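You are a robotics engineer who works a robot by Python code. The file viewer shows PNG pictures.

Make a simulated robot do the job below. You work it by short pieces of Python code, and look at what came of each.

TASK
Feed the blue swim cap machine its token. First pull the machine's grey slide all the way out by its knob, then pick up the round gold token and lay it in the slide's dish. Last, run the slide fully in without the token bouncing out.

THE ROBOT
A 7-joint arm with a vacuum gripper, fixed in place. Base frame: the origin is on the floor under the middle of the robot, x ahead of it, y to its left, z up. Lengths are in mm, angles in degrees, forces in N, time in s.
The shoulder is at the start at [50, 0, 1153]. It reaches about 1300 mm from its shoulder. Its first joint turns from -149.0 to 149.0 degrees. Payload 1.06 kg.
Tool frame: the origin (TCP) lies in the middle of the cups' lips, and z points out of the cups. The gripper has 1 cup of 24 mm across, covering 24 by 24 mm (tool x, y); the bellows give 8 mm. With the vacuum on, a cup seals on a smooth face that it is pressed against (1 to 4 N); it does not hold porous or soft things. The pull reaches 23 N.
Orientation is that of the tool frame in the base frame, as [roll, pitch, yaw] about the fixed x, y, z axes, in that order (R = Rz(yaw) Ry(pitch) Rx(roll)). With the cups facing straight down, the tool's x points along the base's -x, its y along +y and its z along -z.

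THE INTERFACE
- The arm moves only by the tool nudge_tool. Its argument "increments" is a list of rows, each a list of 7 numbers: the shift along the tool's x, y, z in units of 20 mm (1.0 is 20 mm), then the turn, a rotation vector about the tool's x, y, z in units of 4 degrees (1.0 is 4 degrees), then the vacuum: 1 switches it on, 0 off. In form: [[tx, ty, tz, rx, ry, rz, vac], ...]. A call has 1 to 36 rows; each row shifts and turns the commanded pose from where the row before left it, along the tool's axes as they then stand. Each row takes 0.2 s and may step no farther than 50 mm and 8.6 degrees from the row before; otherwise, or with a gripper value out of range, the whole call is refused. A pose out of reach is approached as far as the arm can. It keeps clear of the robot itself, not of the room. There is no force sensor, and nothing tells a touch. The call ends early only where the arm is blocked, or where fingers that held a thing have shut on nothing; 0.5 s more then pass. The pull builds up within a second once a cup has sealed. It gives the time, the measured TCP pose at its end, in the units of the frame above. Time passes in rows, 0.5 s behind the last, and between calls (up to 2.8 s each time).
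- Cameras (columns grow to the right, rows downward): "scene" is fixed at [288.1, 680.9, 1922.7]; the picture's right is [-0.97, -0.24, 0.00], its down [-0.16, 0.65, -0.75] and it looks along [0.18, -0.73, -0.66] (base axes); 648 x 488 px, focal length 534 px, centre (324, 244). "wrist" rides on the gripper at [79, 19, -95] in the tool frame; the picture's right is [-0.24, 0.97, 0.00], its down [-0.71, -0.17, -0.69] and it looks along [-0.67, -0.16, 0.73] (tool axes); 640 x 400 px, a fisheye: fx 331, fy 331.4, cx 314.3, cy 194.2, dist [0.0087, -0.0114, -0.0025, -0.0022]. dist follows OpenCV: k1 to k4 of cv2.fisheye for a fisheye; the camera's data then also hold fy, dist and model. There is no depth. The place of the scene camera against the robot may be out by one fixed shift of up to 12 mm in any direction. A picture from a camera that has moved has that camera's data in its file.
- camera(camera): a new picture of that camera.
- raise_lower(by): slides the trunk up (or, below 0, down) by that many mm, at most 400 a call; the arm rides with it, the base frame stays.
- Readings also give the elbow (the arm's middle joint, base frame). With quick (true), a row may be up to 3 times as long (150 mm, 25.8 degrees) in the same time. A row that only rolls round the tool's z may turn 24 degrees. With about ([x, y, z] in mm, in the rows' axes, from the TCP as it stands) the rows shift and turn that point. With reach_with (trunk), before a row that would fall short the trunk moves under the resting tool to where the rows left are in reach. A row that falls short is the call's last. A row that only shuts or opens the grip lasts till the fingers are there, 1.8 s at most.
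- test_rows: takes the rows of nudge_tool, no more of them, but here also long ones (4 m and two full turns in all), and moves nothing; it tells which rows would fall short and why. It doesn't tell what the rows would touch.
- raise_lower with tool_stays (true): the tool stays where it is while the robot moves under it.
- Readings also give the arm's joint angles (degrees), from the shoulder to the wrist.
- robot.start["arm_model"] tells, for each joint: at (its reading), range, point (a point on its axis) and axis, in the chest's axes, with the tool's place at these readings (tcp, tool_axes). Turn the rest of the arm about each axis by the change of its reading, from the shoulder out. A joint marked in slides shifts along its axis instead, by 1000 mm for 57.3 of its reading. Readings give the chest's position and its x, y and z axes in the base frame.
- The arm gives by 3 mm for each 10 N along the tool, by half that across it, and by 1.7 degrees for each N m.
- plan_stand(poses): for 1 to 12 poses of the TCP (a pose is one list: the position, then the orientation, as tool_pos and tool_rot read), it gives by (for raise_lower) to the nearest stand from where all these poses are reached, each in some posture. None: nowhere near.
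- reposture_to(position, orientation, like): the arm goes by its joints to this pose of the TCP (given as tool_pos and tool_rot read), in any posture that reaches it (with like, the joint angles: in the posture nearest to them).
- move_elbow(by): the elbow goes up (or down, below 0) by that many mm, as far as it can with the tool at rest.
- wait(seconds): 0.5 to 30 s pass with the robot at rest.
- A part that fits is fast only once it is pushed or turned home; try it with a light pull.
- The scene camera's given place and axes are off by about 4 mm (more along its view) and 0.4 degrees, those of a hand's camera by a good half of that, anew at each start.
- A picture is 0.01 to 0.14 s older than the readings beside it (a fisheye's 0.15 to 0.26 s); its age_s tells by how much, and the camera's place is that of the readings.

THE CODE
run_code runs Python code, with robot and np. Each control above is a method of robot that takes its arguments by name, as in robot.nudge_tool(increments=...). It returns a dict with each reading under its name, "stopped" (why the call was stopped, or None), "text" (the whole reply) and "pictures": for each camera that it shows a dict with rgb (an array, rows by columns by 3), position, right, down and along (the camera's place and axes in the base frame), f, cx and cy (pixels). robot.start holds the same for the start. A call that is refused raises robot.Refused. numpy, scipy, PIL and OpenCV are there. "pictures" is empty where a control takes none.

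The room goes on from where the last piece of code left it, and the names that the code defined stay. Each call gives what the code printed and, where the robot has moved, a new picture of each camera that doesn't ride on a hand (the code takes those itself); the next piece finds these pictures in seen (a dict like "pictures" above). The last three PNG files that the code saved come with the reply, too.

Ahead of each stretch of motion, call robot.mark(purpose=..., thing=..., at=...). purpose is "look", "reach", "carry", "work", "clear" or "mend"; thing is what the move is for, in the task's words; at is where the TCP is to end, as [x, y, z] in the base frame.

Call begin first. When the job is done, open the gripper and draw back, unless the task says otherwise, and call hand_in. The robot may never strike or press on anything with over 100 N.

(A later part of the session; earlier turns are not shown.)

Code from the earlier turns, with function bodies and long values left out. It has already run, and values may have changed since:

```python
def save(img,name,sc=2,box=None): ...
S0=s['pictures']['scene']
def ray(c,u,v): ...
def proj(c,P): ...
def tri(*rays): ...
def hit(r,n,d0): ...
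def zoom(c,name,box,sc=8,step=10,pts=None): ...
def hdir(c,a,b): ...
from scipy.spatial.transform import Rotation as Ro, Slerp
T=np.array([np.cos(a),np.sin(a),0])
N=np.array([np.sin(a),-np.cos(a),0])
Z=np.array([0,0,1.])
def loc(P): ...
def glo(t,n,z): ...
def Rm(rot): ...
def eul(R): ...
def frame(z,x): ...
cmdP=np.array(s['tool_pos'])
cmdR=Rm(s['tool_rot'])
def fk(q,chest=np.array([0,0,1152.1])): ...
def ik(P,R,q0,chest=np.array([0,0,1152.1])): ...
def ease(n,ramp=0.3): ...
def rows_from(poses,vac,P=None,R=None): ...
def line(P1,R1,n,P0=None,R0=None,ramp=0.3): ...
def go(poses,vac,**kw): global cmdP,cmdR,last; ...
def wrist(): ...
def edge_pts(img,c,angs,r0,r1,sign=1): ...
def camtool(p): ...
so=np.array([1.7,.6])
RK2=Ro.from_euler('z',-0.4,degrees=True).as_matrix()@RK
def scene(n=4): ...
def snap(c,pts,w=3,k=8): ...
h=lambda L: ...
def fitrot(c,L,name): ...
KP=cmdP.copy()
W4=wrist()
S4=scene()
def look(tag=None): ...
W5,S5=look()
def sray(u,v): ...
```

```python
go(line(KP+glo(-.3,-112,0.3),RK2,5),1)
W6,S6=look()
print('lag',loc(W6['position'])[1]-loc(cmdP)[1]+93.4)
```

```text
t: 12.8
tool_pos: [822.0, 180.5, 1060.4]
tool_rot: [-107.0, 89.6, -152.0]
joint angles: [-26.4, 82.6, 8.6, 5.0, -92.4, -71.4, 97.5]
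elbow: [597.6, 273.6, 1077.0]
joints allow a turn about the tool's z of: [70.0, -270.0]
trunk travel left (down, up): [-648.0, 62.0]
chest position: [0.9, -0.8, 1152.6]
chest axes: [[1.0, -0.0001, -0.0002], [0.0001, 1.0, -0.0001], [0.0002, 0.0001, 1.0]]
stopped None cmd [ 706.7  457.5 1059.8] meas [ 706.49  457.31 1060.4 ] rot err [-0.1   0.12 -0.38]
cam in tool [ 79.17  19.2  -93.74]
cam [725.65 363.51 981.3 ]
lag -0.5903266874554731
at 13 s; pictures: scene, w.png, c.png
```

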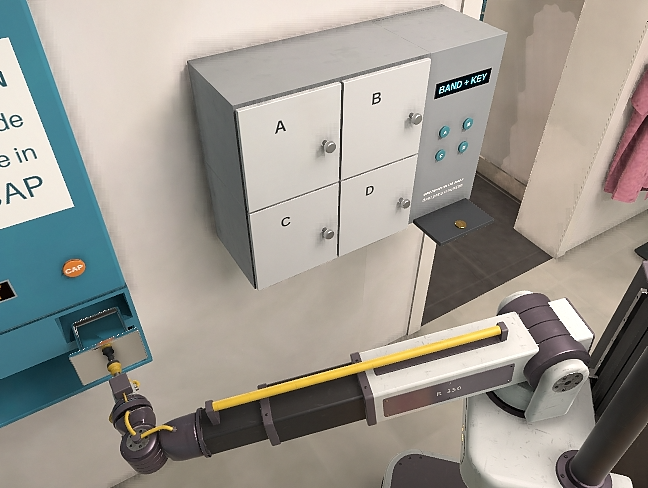

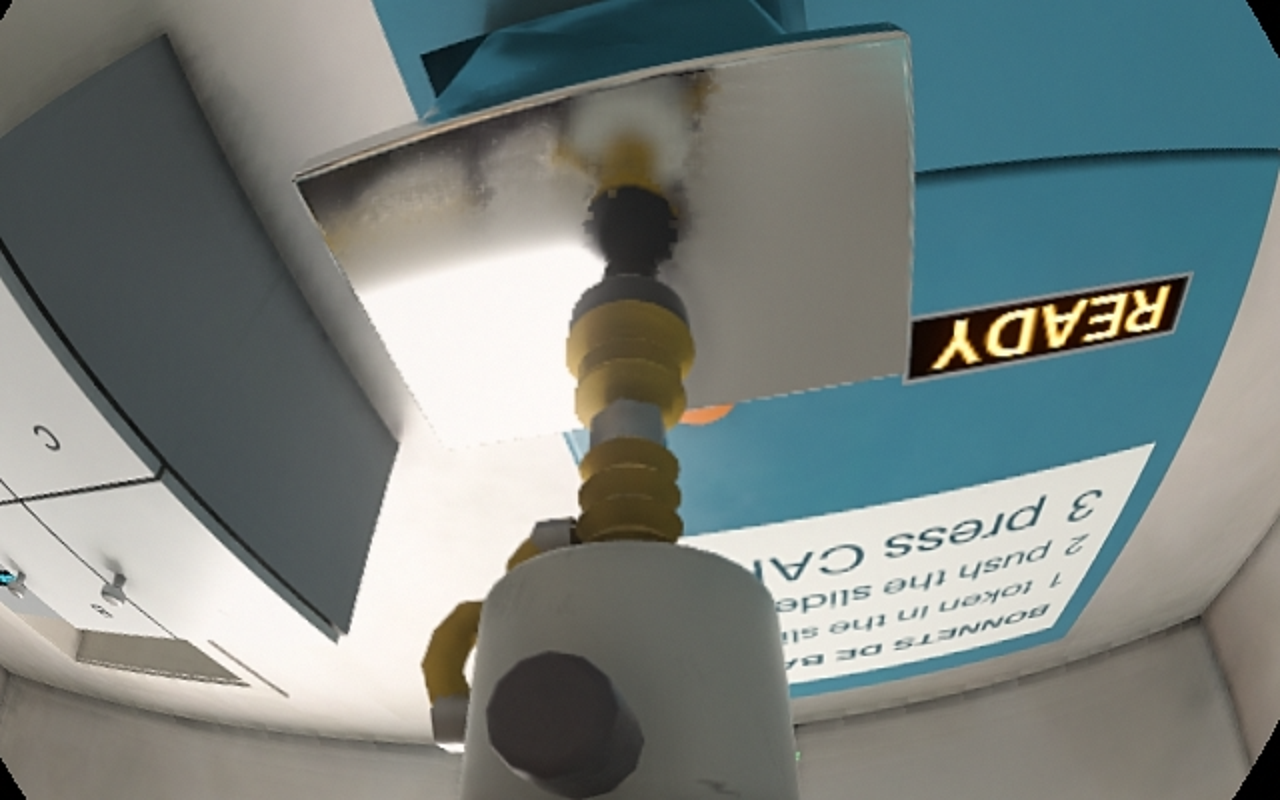

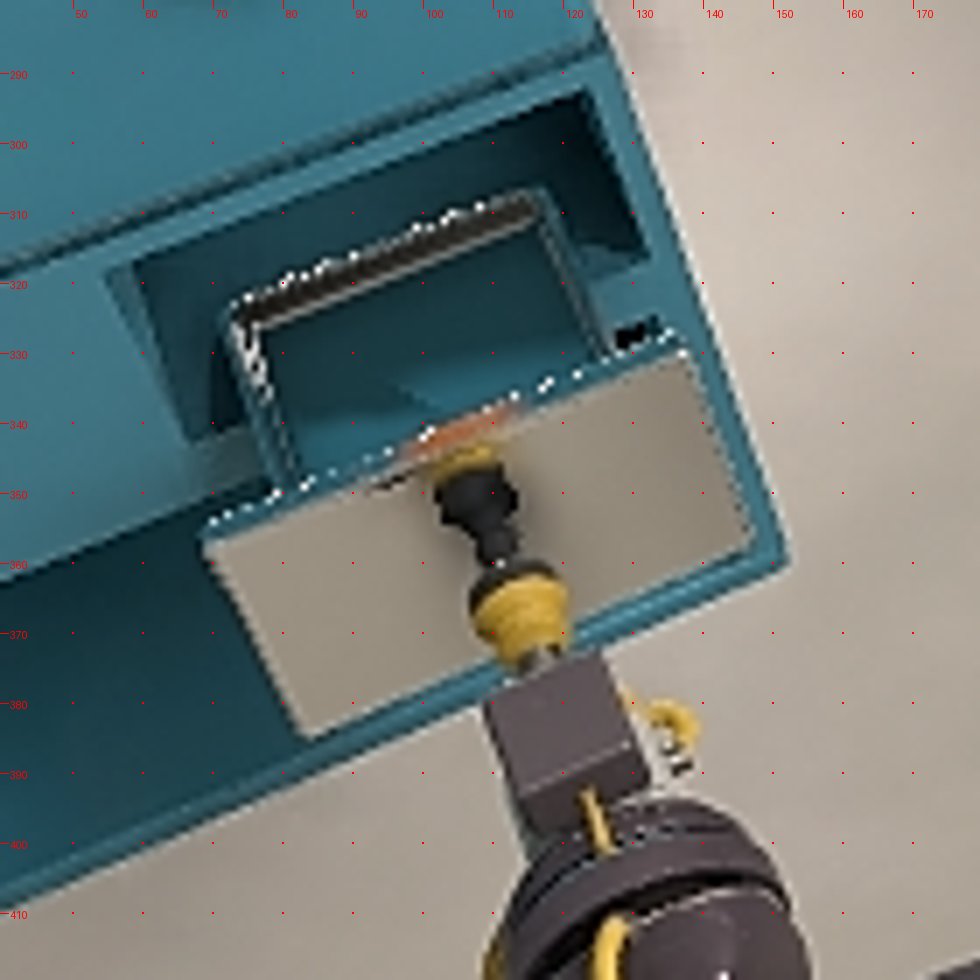

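```python
def knobdiff(c):
    a=np.asarray(c['rgb'],float)[135:150,300:328].mean(); 
    col=np.asarray(c['rgb'],float)[:60,430:440].mean((1,2)); return a,int(np.argmax(np.diff(col[8:]))+8)
print(knobdiff(W5),knobdiff(W6))
d=112
for i in range(4):
    d+=7
    go(line(KP+glo(-.3,-d,0.3),RK2,3),1)
    Wc=wrist(); lag=loc(Wc['position'])[1]-loc(cmdP)[1]+93.8
    kd=knobdiff(Wc)
    print('>>> d',d,'lag',lag,kd)
    if lag>1.0 or abs(kd[1]-knobdiff(W6)[1])>1 or last['stopped']: break
W7,S7=look()
```

```text
(np.float64(66.1952380952381), 16) (np.float64(61.102380952380955), 16)
t: 13.7
tool_pos: [820.6, 181.7, 1061.3]
tool_rot: [-104.8, 89.6, -149.8]
joint angles: [-26.7, 82.6, 8.6, 5.0, -92.4, -71.7, 97.5]
elbow: [596.5, 275.7, 1074.2]
joints allow a turn about the tool's z of: [70.0, -270.0]
trunk travel left (down, up): [-648.0, 62.0]
chest position: [0.4, -0.7, 1152.6]
chest axes: [[1.0, -0.0008, -0.0004], [0.0008, 1.0, 0.0004], [0.0004, -0.0004, 1.0]]
stopped None cmd [ 706.7  450.5 1059.8] meas [ 706.36  455.48 1061.3 ] rot err [-0.1   0.1  -0.39]
cam in tool [ 80.03  20.98 -94.4 ]
>>> d 119 lag 4.343348990070226 (np.float64(60.705555555555556), 16)
cam in tool [ 80.03  20.98 -94.4 ]
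cam [727.29 361.04 981.3 ]
at 14 s; pictures: scene, w.png, c.png
```

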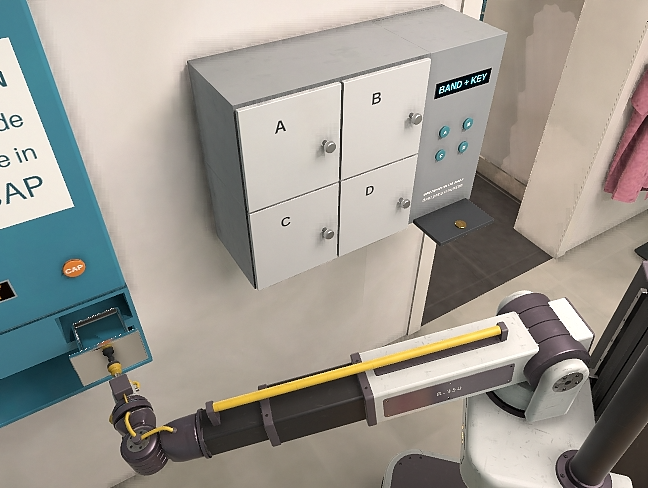

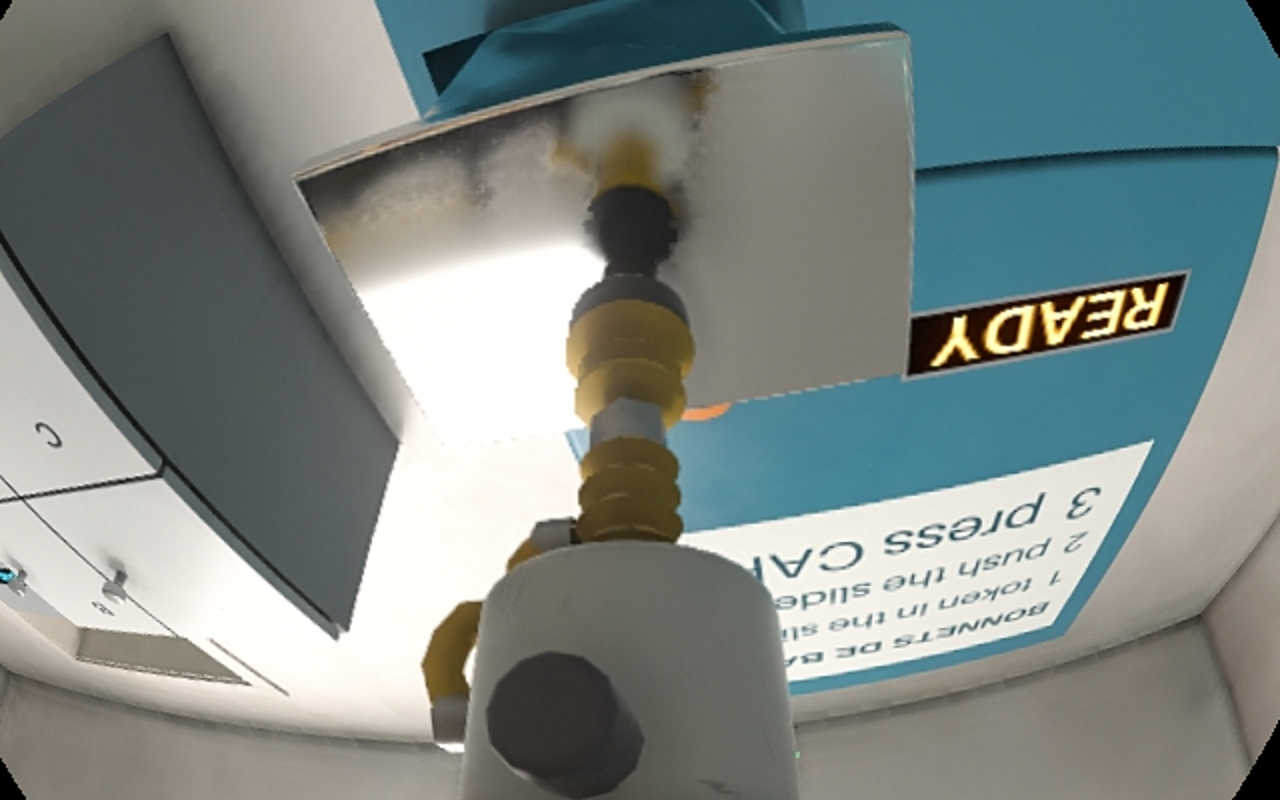

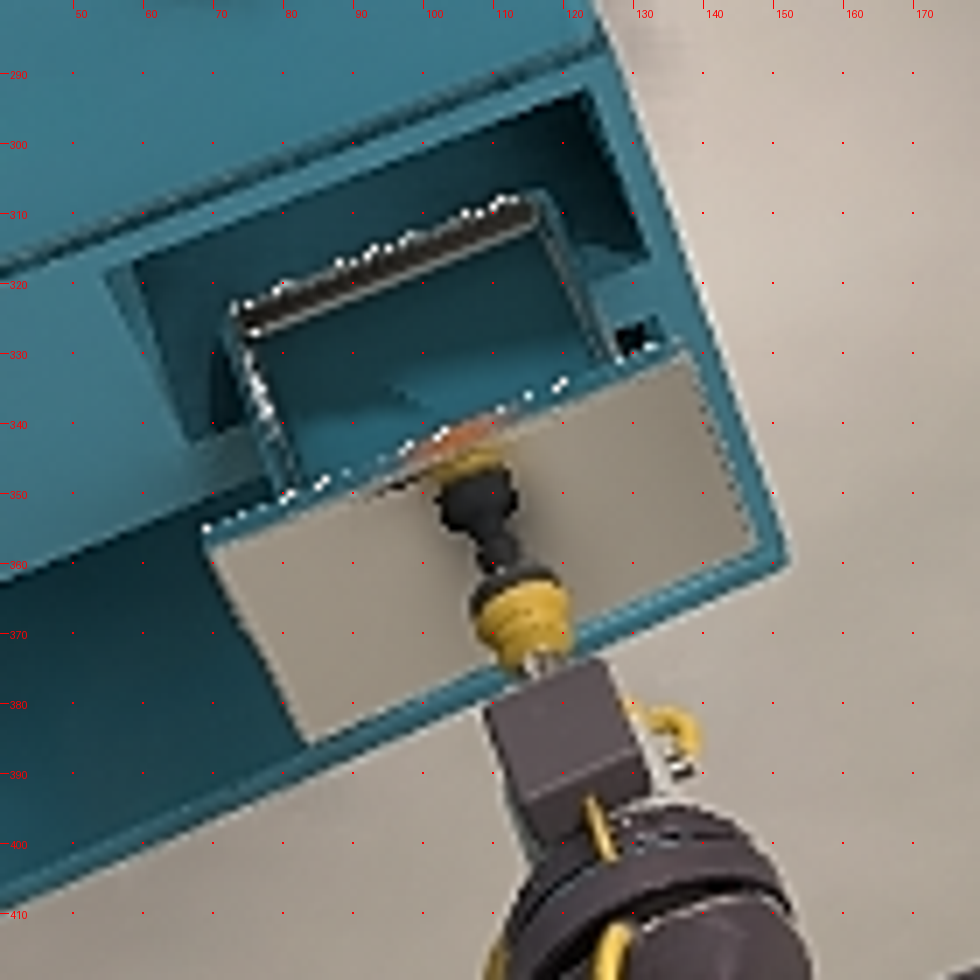

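```python
KO=cmdP.copy()
zoom(W7,'a.png',(0,200,220,360),6)
zoom(S7,'b.png',(170,0,520,300),4,step=20)
zoom(S7,'c.png',(90,350,260,488),7)
```

```text
at 14 s; pictures: a.png, b.png, c.png
```

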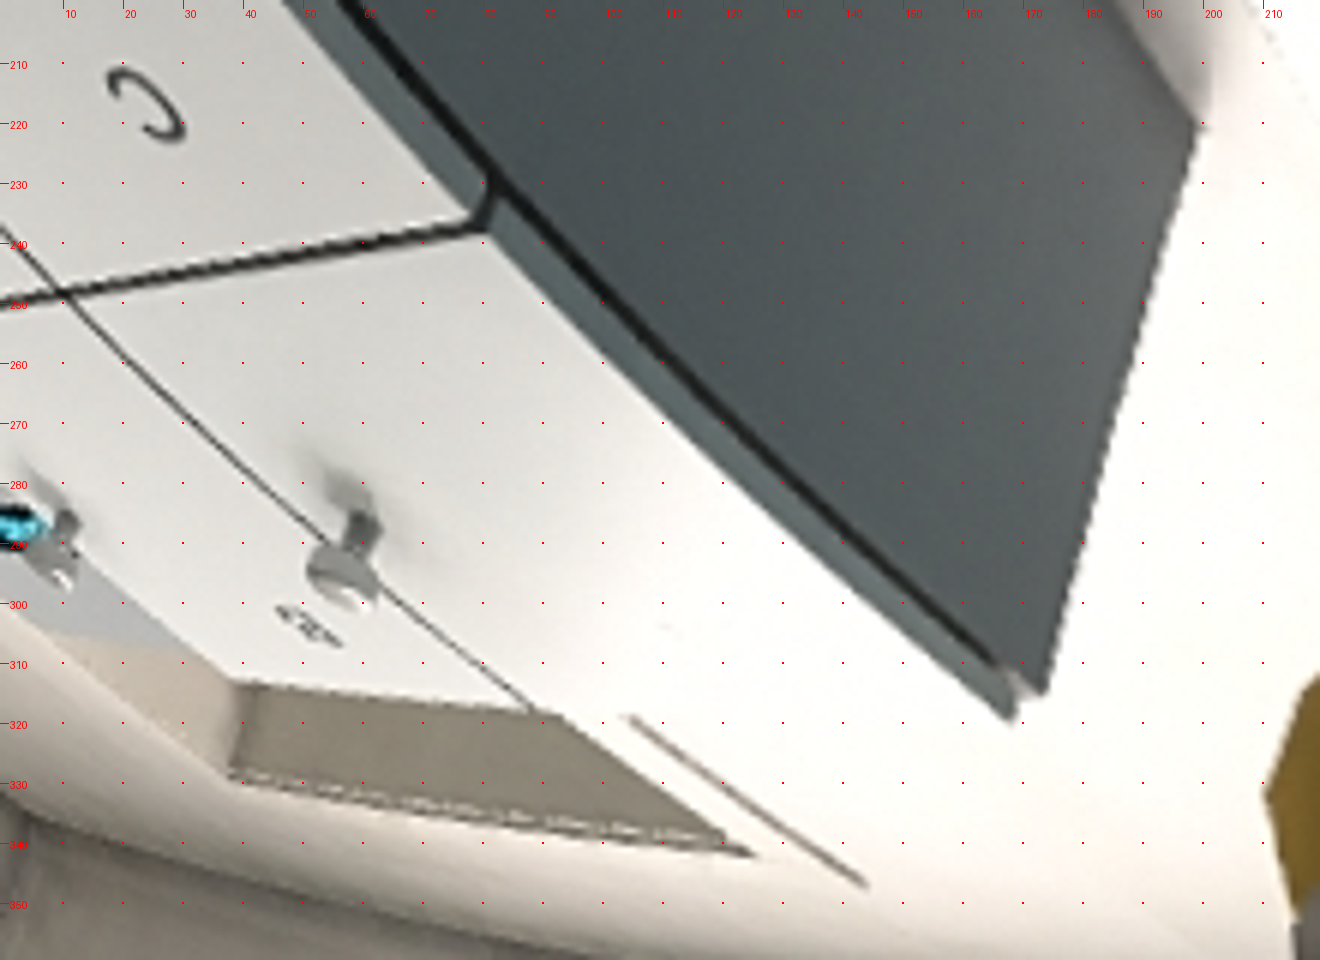

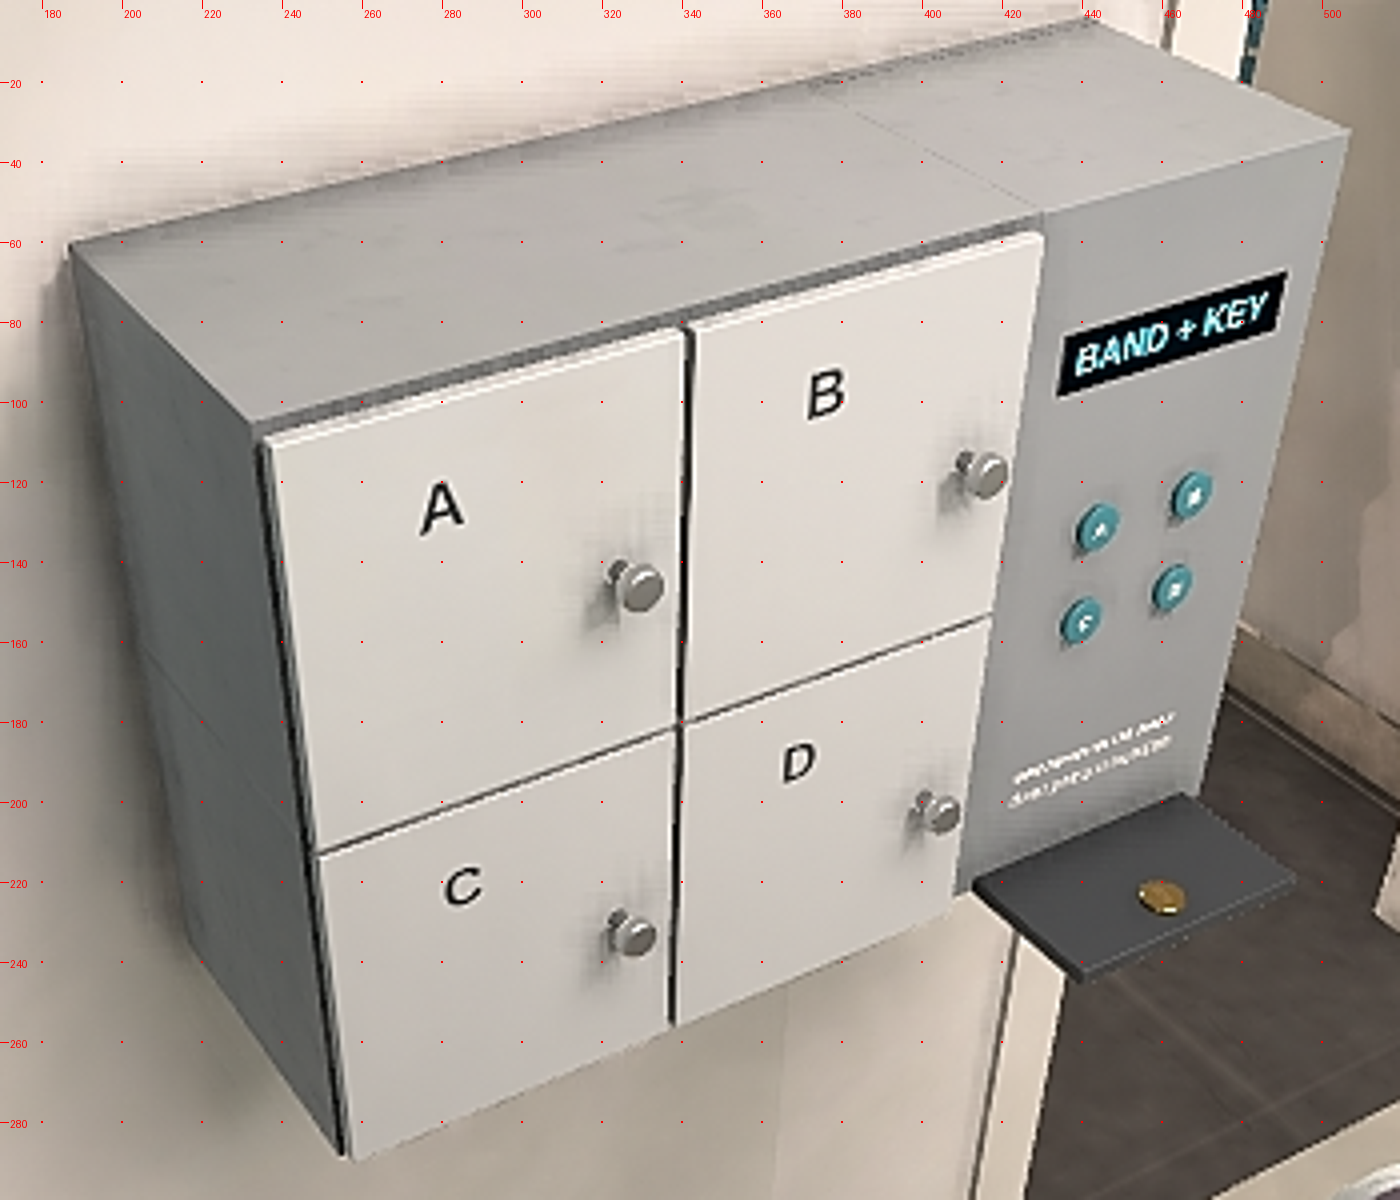

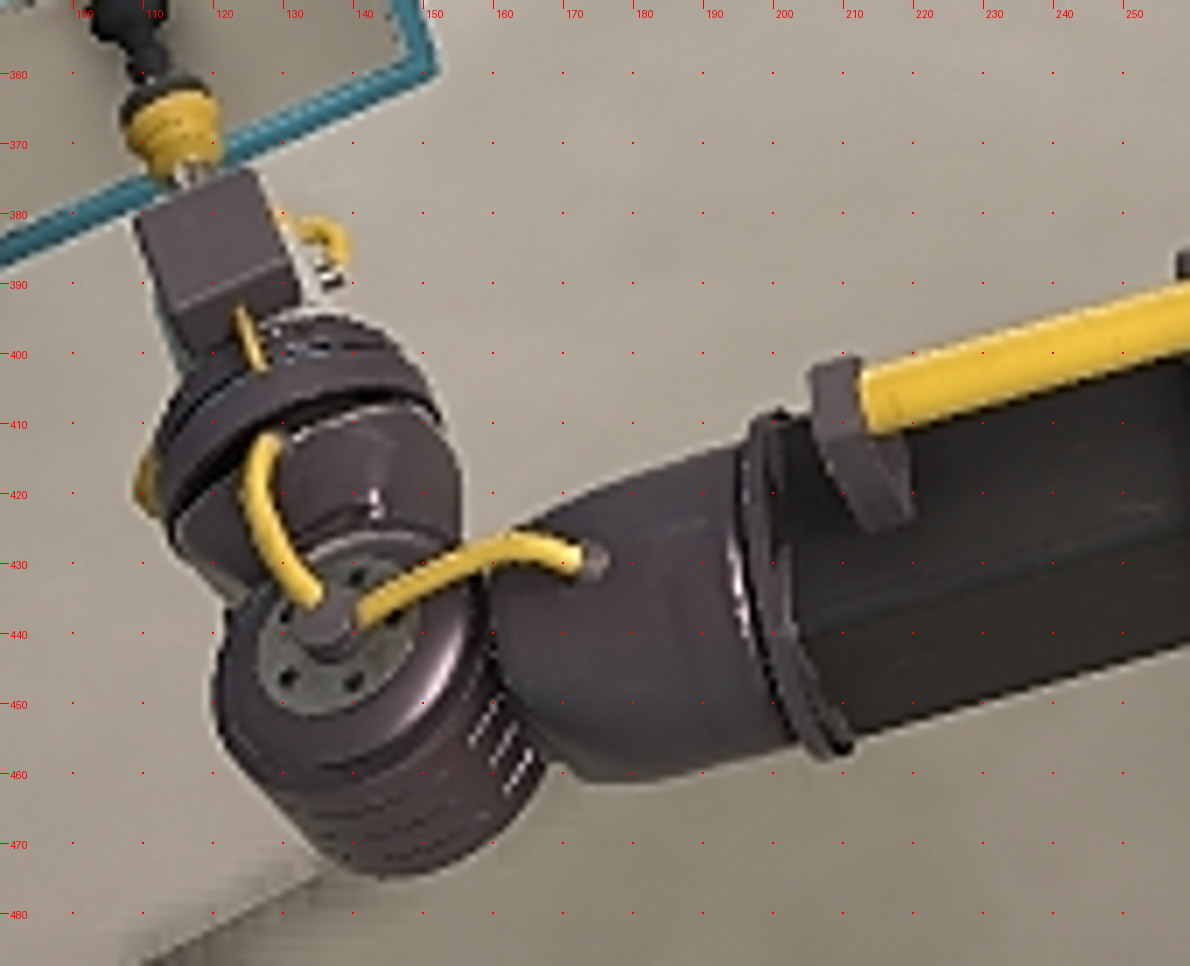

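```python
LP={}
for k,(a_,b_) in {'topback':((187,61),(199.5,221)),'topfront':((233,105.7),(173.7,315.3)),'doorTL':((237,111),(168,320)),'doormid':((249,213),(79.5,237)),'cross':((339.5,180.7),(10,248.3)),'C':((285.5,221),(23.7,217)),'knobA':((330.5,147),(55,298)),'botback':((217,237),(83.3,16))}.items():
    P,e=tri(sray(*a_),ray(W7,*b_)); LP[k]=P; print(k,loc(P),np.array(e))
zt=LP['topfront'][2]
C=hit(sray(507.5,32),Z,zt); print('far top',loc(C))
for nf in (loc(LP['topfront'])[1],loc(C)[1]):
    sh=hit(sray(465,197.5),N,nf); sh2=hit(sray(413,219),N,nf)
    print(loc(sh),loc(sh2),[loc(hit(sray(*p),Z,sh[2])) for p in [(493.5,218.5),(441,242.5)]],'token',loc(hit(sray(460,223.5),Z,sh[2]+3)))
nk=loc(LP['knobA'])[1]
print([loc(hit(sray(*p),N,nk)) for p in [(330.5,147),(417,119),(328.5,234),(405.5,203.5)]])
print([loc(hit(sray(*p),N,nf-6)) for p in [(444,131.5),(468,123.5),(440.5,155),(463,146.5)]])
```

```text
topback [ 343.84  845.54 1446.18] [1.18 1.18]
topfront [ 345.05  605.84 1446.03] [2.19 2.19]
doorTL [ 341.76  592.9  1439.29] [0.51 0.51]
doormid [ 342.78  590.81 1196.45] [1.11 1.11]
cross [ 107.33  590.27 1196.24] [1.27 1.27]
C [ 255.82  588.92 1137.95] [0.96 0.96]
knobA [ 149.74  563.49 1314.54] [0.1 0.1]
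botback [348.32 836.87 947.92] [2.07 2.07]
far top [-378.19  600.91 1446.03]
[-362.78  605.84  951.85] [-162.12  605.84  953.61] [array([-362.73,  487.45,  951.85]), array([-164.39,  487.16,  951.85])] token [-261.96  518.69  954.85]
[-356.91  600.91  957.28] [-157.37  600.91  959.03] [array([-356.86,  483.19,  957.28]), array([-159.63,  482.9 ,  957.28])] token [-256.64  514.24  960.28]
[array([ 149.64,  563.49, 1314.44]), array([ -88.12,  563.49, 1313.21]), array([ 152.48,  563.49, 1069.49]), array([ -86.5 ,  563.49, 1067.44])]
[array([-215.2 ,  594.91, 1226.85]), array([-298.08,  594.91, 1225.59]), array([-217.11,  594.91, 1155.98]), array([-296.72,  594.91, 1156.47])]
at 14 s; pictures: none, as the robot has not moved
```

```python
from scipy.interpolate import CubicSpline
PB=glo(705,424,1061)
robot.mark(purpose='clear',thing="the slide's knob",at=[float(x) for x in PB])
go([(cmdP+glo(0,2,0),RK2),(cmdP+glo(0,2,0),RK2)]+line(PB,RK2,4,P0=cmdP+glo(0,2,0),ramp=.5),0)
W8,S8=look()
def spline(pts,n,ramp=.25):
    pts=np.array(pts); d=np.r_[0,np.cumsum(np.linalg.norm(np.diff(pts,axis=0),axis=1))]
    cs=CubicSpline(d,pts,bc_type='natural'); u=ease(n,ramp); return cs(u*d[-1]),u
def sm(u,a,b): x=np.clip((u-a)/(b-a),0,1); return x*x*(3-2*x)
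RD=frame(-Z,-N)
# obstacles as boxes in (t,n,z)
OB={'locker':((-380,350),(590,850),(945,1450)),'shelf':((-363,-158),(483,605),(940,960)),'machine':((620,1250),(595,850),(880,1900)),'plate':((640,775),(482,494),(1012,1104)),'knob':((694,720),(455,483),(1046,1072))}
for i,(t_,z_) in enumerate([(150,1314),(-88,1314),(151,1069),(-87,1068)]): OB['k%d'%i]=((t_-13,t_+13),(562,590),(z_-13,z_+13))
BODY=[((0,0,-10),13),((0,0,-30),12),((0,0,-60),22),((0,0,-90),22),((-30,0,-75),24),((-30,0,-95),24),((0,-28,-60),14),((0,0,-130),38),((0,0,-160),38),((0,0,-193),48),((79,19,-100),25)]
def clear(poses,skip=()):
    best={}
    for i,(p,r) in enumerate(poses):
        for c,rad in BODY:
            q=loc(p+r@np.array(c,float))
            for k,b in OB.items():
                b=np.array(b); dd=np.linalg.norm(q-np.clip(q,b[:,0],b[:,1]))-rad
                if k not in best or dd<best[k][0]: best[k]=(round(float(dd)),i,c)
    return best
def joints(poses):
    q=np.array(last['joint angles']);out=[]
    for p,r in poses:
        q=ik(p,r,q); out.append(np.r_[loc(p),q[:2],q[2]+q[3],q[4:]])
    return np.array(out)
pts,u=spline([cmdP,glo(570,395,1078),glo(380,415,1104),glo(220,468,1112),glo(35,503,1111),glo(-140,507,1090),glo(-259,512,1040)],34)
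sl=Slerp([0,1],Ro.from_matrix([cmdR,RD]))
poses=[(p,sl(sm(i+1,0,19)).as_matrix()) for i,(p,x) in enumerate(zip(pts,u))]
rows=rows_from(poses,0); print(np.max([np.linalg.norm(r[:3])*20 for r in rows]),np.max([np.linalg.norm(r[3:6])*4 for r in rows]))
print(joints(poses)); print(clear(poses)); print(robot.test_rows(increments=rows)['text'])
```

```text
t: 15.4
tool_pos: [797.5, 204.0, 1060.1]
tool_rot: [21.5, 89.9, -23.4]
joint angles: [-29.1, 82.4, 8.2, 4.7, -92.2, -74.2, 97.9]
elbow: [576.2, 289.6, 1074.7]
joints allow a turn about the tool's z of: [70.0, -270.0]
trunk travel left (down, up): [-648.0, 62.0]
chest position: [1.4, -0.6, 1151.9]
chest axes: [[1.0, -0.0001, 0.0], [0.0001, 1.0, -0.0002], [0.0, 0.0002, 1.0]]
stopped None cmd [ 705.  424. 1061.] meas [ 705.96  423.37 1060.1 ] rot err [-0.2  -0.09  0.04]
cam in tool [ 78.56  18.08 -94.71]
cam [724.42 328.85 981.4 ]
36.077713655148074 7.098757499302526
[[ 701.83  423.13 1061.38  -29.07   82.76   12.69  -91.31  -74.21   97.32]
 [ 692.41  420.55 1062.49  -29.04   83.32   12.08  -89.02  -73.93   96.15]
 [ 677.06  416.4  1064.32  -28.95   84.23   11.1   -85.4   -73.58   94.23]
 [ 656.29  411.01 1066.82  -28.71   85.51    9.82  -80.59  -73.27   91.6 ]
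 [ 630.76  404.97 1069.97  -28.24   87.16    8.31  -74.75  -73.15   88.24]
 [ 601.25  399.2  1073.76  -27.36   89.18    6.66  -68.02  -73.33   84.17]
 [ 568.66  394.87 1078.19  -25.91   91.57    4.98  -60.6   -73.95   79.38]
 [ 534.03  393.08 1083.2   -23.67   94.27    3.39  -52.66  -75.11   73.91]
 [ 498.61  394.06 1088.47  -20.59   97.14    2.01  -44.47  -76.99   67.91]
 [ 463.16  397.63 1093.64  -16.66   99.99    0.92  -36.31  -79.66   61.63]
 [ 427.9   403.54 1098.45  -11.97  102.62    0.14  -28.51  -83.07   55.33]
 [ 392.99  411.52 1102.64   -6.68  104.83   -0.32  -21.37  -87.04   49.22]
 [ 358.59  421.3  1105.96   -1.04  106.46   -0.48  -15.12  -91.29   43.45]
 [ 324.64  432.4  1108.39    4.7   107.51   -0.41   -9.94  -95.54   38.06]
 [ 290.92  444.15 1110.1    10.3   108.06   -0.19   -5.91  -99.52   33.02]
 [ 257.21  455.9  1111.23   15.63  108.26    0.11   -3.02 -102.99   28.27]
 [ 223.3   466.99 1111.95   20.64  108.27    0.38   -1.19 -105.73   23.72]
 [ 188.99  476.83 1112.38   25.35  108.24    0.55   -0.26 -107.56   19.27]
 [ 154.27  485.27 1112.56   29.84  108.25    0.56   -0.   -108.25   14.86]
 [ 119.18  492.27 1112.46   34.25  108.27    0.51   -0.   -108.27   10.45]
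 [  83.77  497.82 1112.06   38.67  108.21    0.53   -0.   -108.21    6.03]
 [  48.07  501.89 1111.34   43.09  108.07    0.61   -0.   -108.07    1.61]
 [  12.15  504.48 1110.26   47.48  107.84    0.75   -0.   -107.85   -2.79]
 [ -23.84  505.83 1108.46   51.83  107.49    0.96   -0.   -107.49   -7.13]
 [ -59.66  506.39 1105.34   56.06  106.93    1.26    0.   -106.93  -11.36]
 [ -95.04  506.58 1100.32   60.13  106.12    1.64    0.   -106.12  -15.43]
 [-129.17  506.83 1092.97   63.9   105.01    2.1     0.   -105.01  -19.2 ]
 [-160.78  507.49 1083.33   67.23  103.66    2.62    0.   -103.66  -22.53]
 [-189.    508.49 1072.48   70.04  102.22    3.17    0.   -102.22  -25.34]
 [-213.19  509.59 1061.89   72.33  100.87    3.71    0.   -100.87  -27.63]
 [-232.76  510.58 1052.73   74.11   99.74    4.2     0.    -99.74  -29.41]
 [-247.18  511.36 1045.77   75.37   98.9     4.58    0.    -98.9   -30.67]
 [-256.02  511.84 1041.46   76.12   98.39    4.82    0.    -98.39  -31.42]
 [-259.    512.   1040.     76.38   98.22    4.91    0.    -98.22  -31.67]]
{'locker': (24, 33, (-30, 0, -95)), 'shelf': (77, 33, (0, 0, -10)), 'machine': (169, 0, (0, 0, -10)), 'plate': (56, 0, (0, 0, -10)), 'knob': (29, 0, (0, 0, -10)), 'k0': (24, 19, (0, 0, -193)), 'k1': (8, 25, (0, 0, -193)), 'k2': (70, 19, (0, 0, -10)), 'k3': (50, 25, (0, 0, -10))}
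would fall short: row 12, 13, 14, 15, 16, 17, 18, 19, 20, 21, 22, 23, 24, 25, 26, 27, 28, 29, 30, 31, 32, 33 (row 12: joint 3, 4 at its end (1 is at the shoulder); short by 38.0 mm and 7.0 degrees; another posture of the arm reaches the last pose; with reach_with the robot looks for a place from which the rows are in reach)
at 15 s; pictures: scene, w.png, c.png
```

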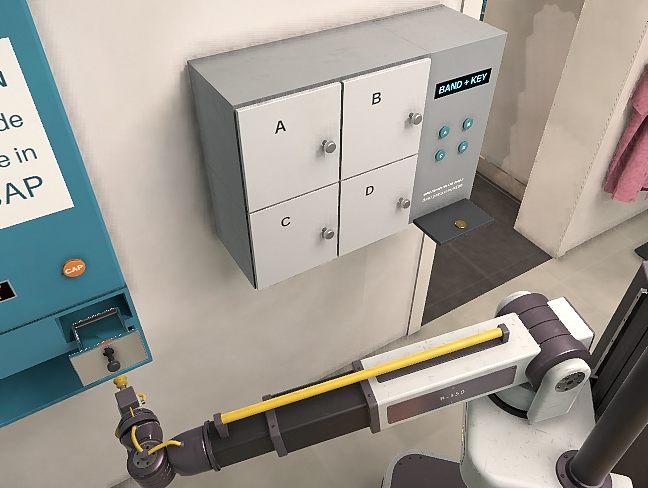

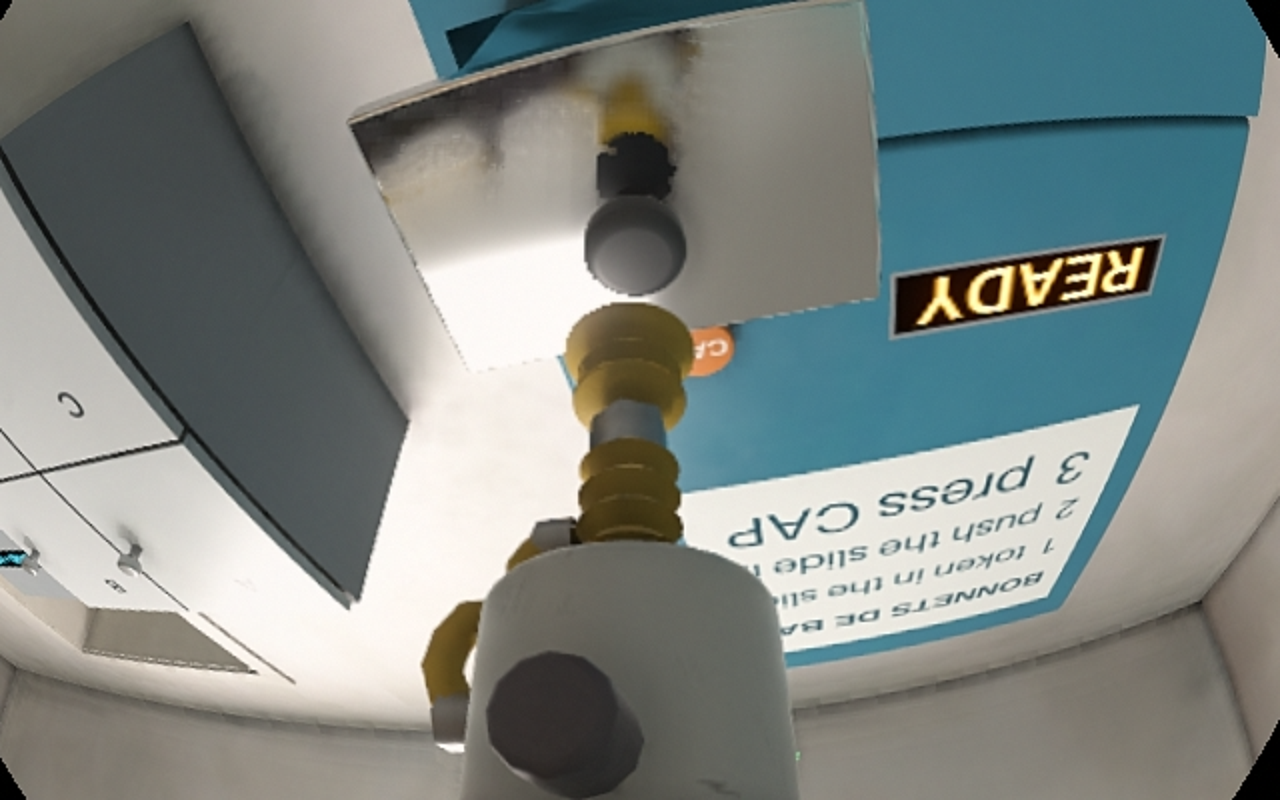

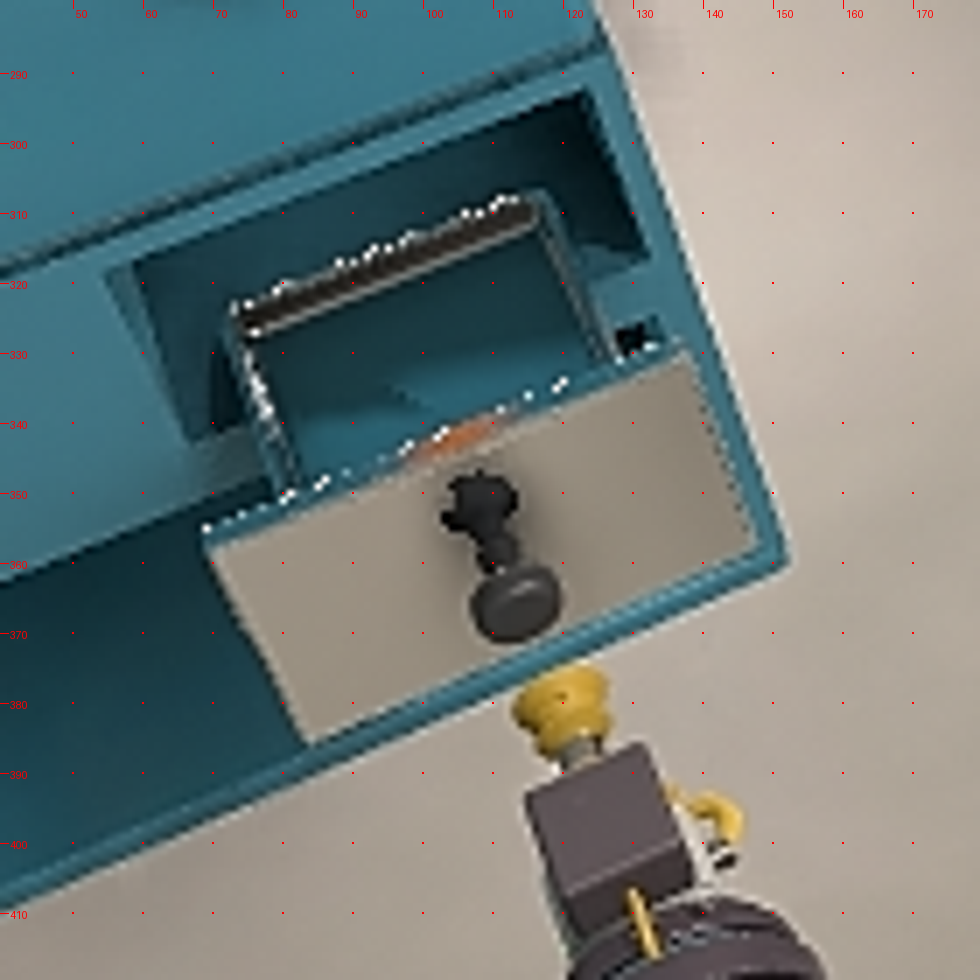

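```python
pts,u=spline([cmdP,glo(570,405,1078),glo(380,432,1110),glo(220,466,1126),glo(35,497,1127),glo(-100,480,1122),glo(-200,490,1085),glo(-259,510,1040)],34)
poses=[(p,sl(sm(i+1,0,19)).as_matrix()) for i,(p,x) in enumerate(zip(pts,u))]
rows=rows_from(poses,0); print(np.max([np.linalg.norm(r[:3])*20 for r in rows]),np.max([np.linalg.norm(r[3:6])*4 for r in rows]))
print(joints(poses)); print(clear(poses)); print(robot.test_rows(increments=rows)['text'])
```

```text
36.49156715557919 7.098757499302526
[[ 701.73  423.34 1061.37  -29.05   82.75   12.68  -91.31  -74.19   97.32]
 [ 692.03  421.4  1062.48  -28.97   83.31   12.07  -89.03  -73.86   96.15]
 [ 676.23  418.3  1064.29  -28.77   84.23   11.09  -85.42  -73.4    94.22]
 [ 654.88  414.35 1066.78  -28.4    85.51    9.8   -80.6   -72.96   91.55]
 [ 628.7   410.14 1069.97  -27.73   87.16    8.29  -74.73  -72.66   88.1 ]
 [ 598.61  406.6  1073.9   -26.61   89.2     6.65  -67.94  -72.64   83.86]
 [ 565.64  404.94 1078.66  -24.85   91.61    5.02  -60.4   -73.05   78.79]
 [ 530.94  406.11 1084.24  -22.27   94.36    3.51  -52.3   -74.06   72.94]
 [ 495.67  409.88 1090.31  -18.85   97.28    2.26  -43.93  -75.89   66.53]
 [ 460.43  415.56 1096.54  -14.69  100.19    1.31  -35.64  -78.68   59.91]
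 [ 425.24  422.45 1102.66   -9.91  102.89    0.67  -27.81  -82.35   53.42]
 [ 390.1   429.87 1108.44   -4.71  105.2     0.29  -20.75  -86.7    47.3 ]
 [ 355.01  437.17 1113.62    0.68  107.04    0.12  -14.66  -91.43   41.7 ]
 [ 319.93  444.3  1118.08    6.11  108.39    0.1    -9.65  -96.18   36.58]
 [ 284.84  451.53 1121.71   11.45  109.27    0.18   -5.75 -100.61   31.79]
 [ 249.69  459.12 1124.45   16.66  109.77    0.31   -2.94 -104.45   27.2 ]
 [ 214.43  467.35 1126.21   21.67  109.98    0.47   -1.15 -107.42   22.67]
 [ 179.04  476.14 1127.01   26.49  110.      0.61   -0.24 -109.32   18.13]
 [ 143.54  484.57 1127.15   31.1   109.99    0.66   -0.   -109.99   13.6 ]
 [ 107.93  491.58 1126.97   35.61  109.97    0.65   -0.   -109.97    9.09]
 [  72.23  496.09 1126.8    40.07  109.95    0.65   -0.   -109.95    4.63]
 [  36.45  497.05 1126.98   44.51  109.99    0.63   -0.   -109.99    0.18]
 [   0.62  493.91 1127.61   48.98  110.13    0.54   -0.   -110.13   -4.29]
 [ -35.21  488.38 1127.66   53.51  110.19    0.47   -0.   -110.19   -8.81]
 [ -70.98  482.86 1125.82   58.03  109.93    0.51    0.   -109.93  -13.33]
 [-106.6   479.7  1120.76   62.38  109.12    0.76    0.   -109.12  -17.68]
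 [-141.12  480.39 1111.75   66.3   107.69    1.27    0.   -107.69  -21.6 ]
 [-172.57  484.19 1099.53   69.53  105.86    1.94    0.   -105.86  -24.83]
 [-199.38  489.84 1085.38   71.99  103.87    2.66    0.   -103.87  -27.29]
 [-220.85  496.09 1070.92   73.75  101.98    3.35    0.   -101.98  -29.05]
 [-237.4   501.82 1058.07   74.99  100.38    3.95    0.   -100.38  -30.29]
 [-249.31  506.28 1048.2    75.83   99.2     4.42    0.    -99.2   -31.13]
 [-256.56  509.06 1042.07   76.32   98.49    4.71    0.    -98.48  -31.62]
 [-259.    510.   1040.     76.48   98.25    4.81    0.    -98.24  -31.78]]
{'locker': (26, 33, (-30, 0, -95)), 'shelf': (77, 33, (0, 0, -10)), 'machine': (169, 0, (0, 0, -10)), 'plate': (56, 0, (0, 0, -10)), 'knob': (29, 0, (0, 0, -10)), 'k0': (28, 19, (0, 0, -193)), 'k1': (31, 24, (0, 0, -193)), 'k2': (81, 19, (0, 0, -10)), 'k3': (83, 24, (0, 0, -10))}
would fall short: row 13, 23, 25 (row 13: joint 3, 4 at its end (1 is at the shoulder); short by 13.0 mm and 2.0 degrees; another posture of the arm reaches the last pose; with reach_with the robot looks for a place from which the rows are in reach)
at 15 s; pictures: scene
```

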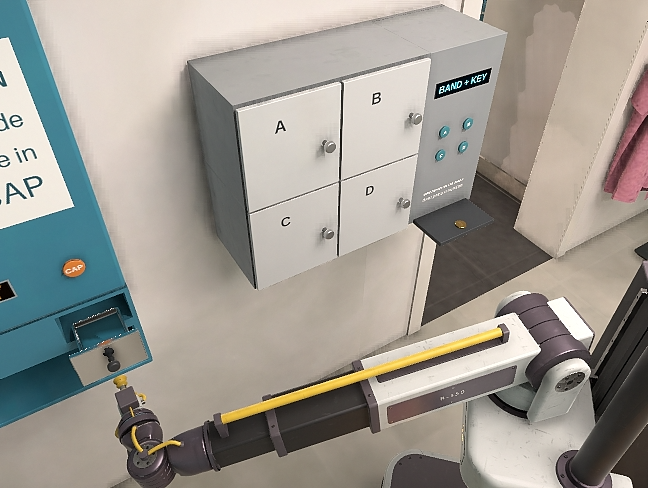

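```python
pts,u=spline([cmdP,glo(570,412,1082),glo(380,448,1122),glo(220,472,1144),glo(35,498,1147),glo(-100,483,1139),glo(-200,491,1094),glo(-259,510,1040)],34)
poses=[(p,sl(sm(i+1,0,19)).as_matrix()) for i,(p,x) in enumerate(zip(pts,u))]
rows=rows_from(poses,0); print(np.max([np.linalg.norm(r[:3])*20 for r in rows]),np.max([np.linalg.norm(r[3:6])*4 for r in rows]))
J=joints(poses);print(J[:,5],J[:,7].min()); print(clear(poses)); print(robot.test_rows(increments=rows)['text'])
```

```text
36.69284618660141 7.098757499302526
[12.68 12.07 11.08  9.79  8.29  6.68  5.1   3.7   2.58  1.79  1.3   1.05
  0.94  0.92  0.95  1.01  1.09  1.17  1.16  1.12  1.11  1.09  1.02  0.99
  1.05  1.3   1.75  2.32  2.94  3.53  4.05  4.46  4.72  4.81] -112.20959751660666
{'locker': (26, 33, (-30, 0, -95)), 'shelf': (77, 33, (0, 0, -10)), 'machine': (169, 0, (0, 0, -10)), 'plate': (56, 0, (0, 0, -10)), 'knob': (29, 0, (0, 0, -10)), 'k0': (28, 18, (0, 0, -193)), 'k1': (30, 24, (0, 0, -193)), 'k2': (93, 18, (0, 0, -10)), 'k3': (90, 25, (0, 0, -10))}
would fall short: row 21, 22, 23, 24, 25 (row 21: the arm would meet the robot's body; short by 36.0 mm and 0.0 degrees; another posture of the arm reaches the last pose; with reach_with the robot looks for a place from which the rows are in reach)
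at 15 s; pictures: scene
```

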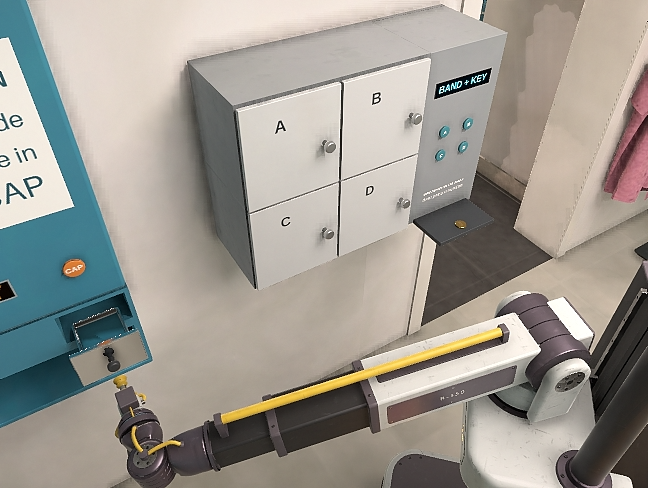

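```python
RT=frame(-Z,-T)
yaw=np.degrees(Ro.from_matrix(RT@RD.T).as_rotvec())[2]; print(yaw)
sl2=Slerp([0,1],Ro.from_matrix([cmdR,RT]))
for nr in (20,22):
    e=np.r_[ease(nr,.25),np.ones(34-nr)]
    poses=[(p,sl2(min(1,x)).as_matrix()) for p,x in zip(pts,e)]
    rows=rows_from(poses,0); print(np.max([np.linalg.norm(r[:3])*20 for r in rows]),np.max([np.linalg.norm(r[3:6])*4 for r in rows]))
    J=joints(poses);print(J[:,5],J[:,7],J[:,8]); print(clear(poses)); print(robot.test_rows(increments=rows)['text'])
```

```text
89.99999999999999
36.692846186601415 7.346308121997347
[12.56 11.61 10.13  8.28  6.24  4.19  2.28  0.65 -0.6  -1.42 -1.84 -1.93
 -1.78 -1.44 -0.96 -0.38  0.2   0.7   1.02  1.12  1.11  1.09  1.02  0.98
  1.05  1.3   1.75  2.32  2.94  3.53  4.05  4.46  4.72  4.81] [ -73.49  -71.11  -67.54  -63.35  -59.23  -55.84  -53.58  -52.91  -54.3
  -57.87  -63.31  -70.04  -77.46  -85.06  -92.46  -99.3  -104.96 -109.01
 -111.34 -112.08 -112.08 -112.12 -112.21 -112.14 -111.66 -110.56 -108.82
 -106.69 -104.45 -102.35 -100.59  -99.3   -98.51  -98.25] [  96.73   93.74   88.7    81.57   72.48   61.68   49.14   35.02   20.13
    5.68   -7.48  -19.04  -29.15  -38.22  -46.69  -54.85  -62.67  -69.93
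  -76.3   -81.47  -85.97  -90.46  -94.99  -99.54 -104.04 -108.32 -112.12
 -115.22 -117.56 -119.22 -120.38 -121.17 -121.63 -121.78]
{'locker': (32, 33, (0, 0, -193)), 'shelf': (77, 33, (0, 0, -10)), 'machine': (169, 0, (0, 0, -10)), 'plate': (56, 0, (0, 0, -10)), 'knob': (29, 0, (0, 0, -10)), 'k0': (29, 19, (0, 0, -193)), 'k1': (30, 24, (0, 0, -193)), 'k2': (93, 18, (0, 0, -10)), 'k3': (90, 25, (0, 0, -10))}
would fall short: row 9, 10, 11, 12, 13, 14, 15, 16, 17, 18, 19, 20, 21, 22, 23, 24, 25, 26, 27, 28, 29, 30, 31 (row 9: joint 3, 4 at its end (1 is at the shoulder); short by 28.0 mm and 5.0 degrees; another posture of the arm reaches the last pose; with reach_with the robot looks for a place from which the rows are in reach)
36.692846186601415 6.67846267072635
[12.59 11.69 10.29  8.5   6.47  4.37  2.36  0.58 -0.86 -1.91 -2.59 -2.93
 -3.01 -2.87 -2.54 -2.02 -1.35 -0.59  0.12  0.67  1.01  1.09  1.02  0.98
  1.05  1.3   1.75  2.32  2.94  3.53  4.05  4.46  4.72  4.81] [ -73.63  -71.62  -68.54  -64.77  -60.8   -57.15  -54.22  -52.39  -52.2
  -54.04  -57.9   -63.39  -69.96  -77.05  -84.2   -91.07  -97.4  -102.83
 -107.05 -109.95 -111.58 -112.12 -112.21 -112.14 -111.66 -110.56 -108.82
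 -106.69 -104.45 -102.35 -100.59  -99.3   -98.51  -98.25] [  96.91   94.43   90.26   84.34   76.65   67.32   56.33   43.57   29.43
   14.9     1.04  -11.42  -22.35  -32.    -40.78  -49.06  -57.1   -64.98
  -72.48  -79.38  -85.43  -90.46  -94.99  -99.54 -104.04 -108.32 -112.12
 -115.22 -117.56 -119.22 -120.38 -121.17 -121.63 -121.78]
{'locker': (32, 33, (0, 0, -193)), 'shelf': (77, 33, (0, 0, -10)), 'machine': (169, 0, (0, 0, -10)), 'plate': (56, 0, (0, 0, -10)), 'knob': (29, 0, (0, 0, -10)), 'k0': (39, 19, (0, 0, -193)), 'k1': (30, 24, (0, 0, -193)), 'k2': (93, 18, (0, 0, -10)), 'k3': (90, 25, (0, 0, -10))}
would fall short: row 9, 10, 11, 12, 13, 14, 15, 16, 17, 18, 19, 20, 21, 22, 23, 24, 25, 26, 27, 28, 29, 30 (row 9: joint 3, 4 at its end (1 is at the shoulder); short by 31.0 mm and 6.0 degrees; another posture of the arm reaches the last pose; with reach_with the robot looks for a place from which the rows are in reach)
at 15 s; pictures: scene
```

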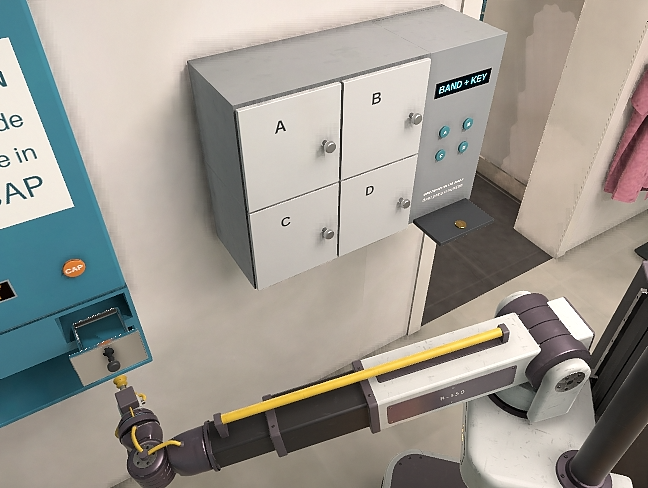

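```python
roll=Ro.from_matrix(RD.T@RT).as_rotvec()
poses=[(p,sl(sm(i+1,0,19)).as_matrix()@Ro.from_rotvec(roll*sm(i+1,0,30)).as_matrix()) for i,p in enumerate(pts)]
rows=rows_from(poses,0); mx=np.max([np.linalg.norm(r[3:6])*4 for r in rows]); print(mx)
J=joints(poses);print(J[:,5],J[:,7],J[:,8]); cl=clear(poses); print(cl); tt=robot.test_rows(increments=rows)['text']; print(tt)
if 'every row is in reach' in tt and mx<8.6 and min(v[0] for v in cl.values())>=24:
    robot.mark(purpose='reach',thing='the round gold token',at=[float(x) for x in glo(-259,516,957)])
    go(poses,0)
    W9=wrist(); save(W9['rgb'],'w.png'); print(proj(W9,glo(-259,516,957)))
    S9=scene(); zoom(S9,'c.png',(400,80,560,260),6)
```

```text
8.137310064092437
[12.68 12.07 11.08  9.79  8.29  6.68  5.1   3.7   2.58  1.79  1.3   1.05
  0.94  0.92  0.95  1.01  1.09  1.17  1.16  1.12  1.11  1.09  1.02  0.98
  1.05  1.3   1.75  2.32  2.94  3.53  4.05  4.46  4.72  4.81] [ -74.18  -73.8   -73.29  -72.77  -72.38  -72.27  -72.62  -73.62  -75.55
  -78.52  -82.45  -87.11  -92.16  -97.22 -101.95 -106.03 -109.21 -111.25
 -112.03 -112.08 -112.08 -112.12 -112.21 -112.14 -111.66 -110.56 -108.82
 -106.69 -104.45 -102.35 -100.59  -99.3   -98.51  -98.25] [  97.02   94.97   91.62   87.     81.12   73.99   65.59   56.04   45.67
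   34.93   24.25   13.94    4.15   -5.19  -14.22  -23.09  -31.93  -40.77
  -49.53  -58.14  -66.53  -74.68  -82.57  -90.18  -97.37 -103.94 -109.6
 -114.08 -117.27 -119.22 -120.38 -121.17 -121.63 -121.78]
{'locker': (32, 33, (0, 0, -193)), 'shelf': (77, 33, (0, 0, -10)), 'machine': (169, 0, (0, 0, -10)), 'plate': (56, 0, (0, 0, -10)), 'knob': (29, 0, (0, 0, -10)), 'k0': (28, 18, (0, 0, -193)), 'k1': (30, 24, (0, 0, -193)), 'k2': (93, 18, (0, 0, -10)), 'k3': (90, 25, (0, 0, -10))}
every row is in reach
t: 22.6
tool_pos: [182.6, -543.6, 1039.6]
tool_rot: [179.9, 0.1, -134.6]
joint angles: [76.3, 98.1, 2.7, 2.1, 0.0, -98.3, -121.7]
elbow: [160.8, -450.1, 1221.2]
joints allow a turn about the tool's z of: [290.0, -50.0]
trunk travel left (down, up): [-648.0, 62.0]
chest position: [1.3, -0.9, 1151.9]
chest axes: [[1.0, 0.0, 0.0], [0.0, 1.0, 0.0001], [0.0, -0.0001, 1.0]]
stopped None cmd [-259.  510. 1040.] meas [-257.95  512.16 1039.6 ] rot err [-0.1 -0.1 -0.1]
cam in tool [ 79.04  19.1  -94.  ]
[306.83  87.01]
at 23 s; pictures: scene, w.png, c.png
```

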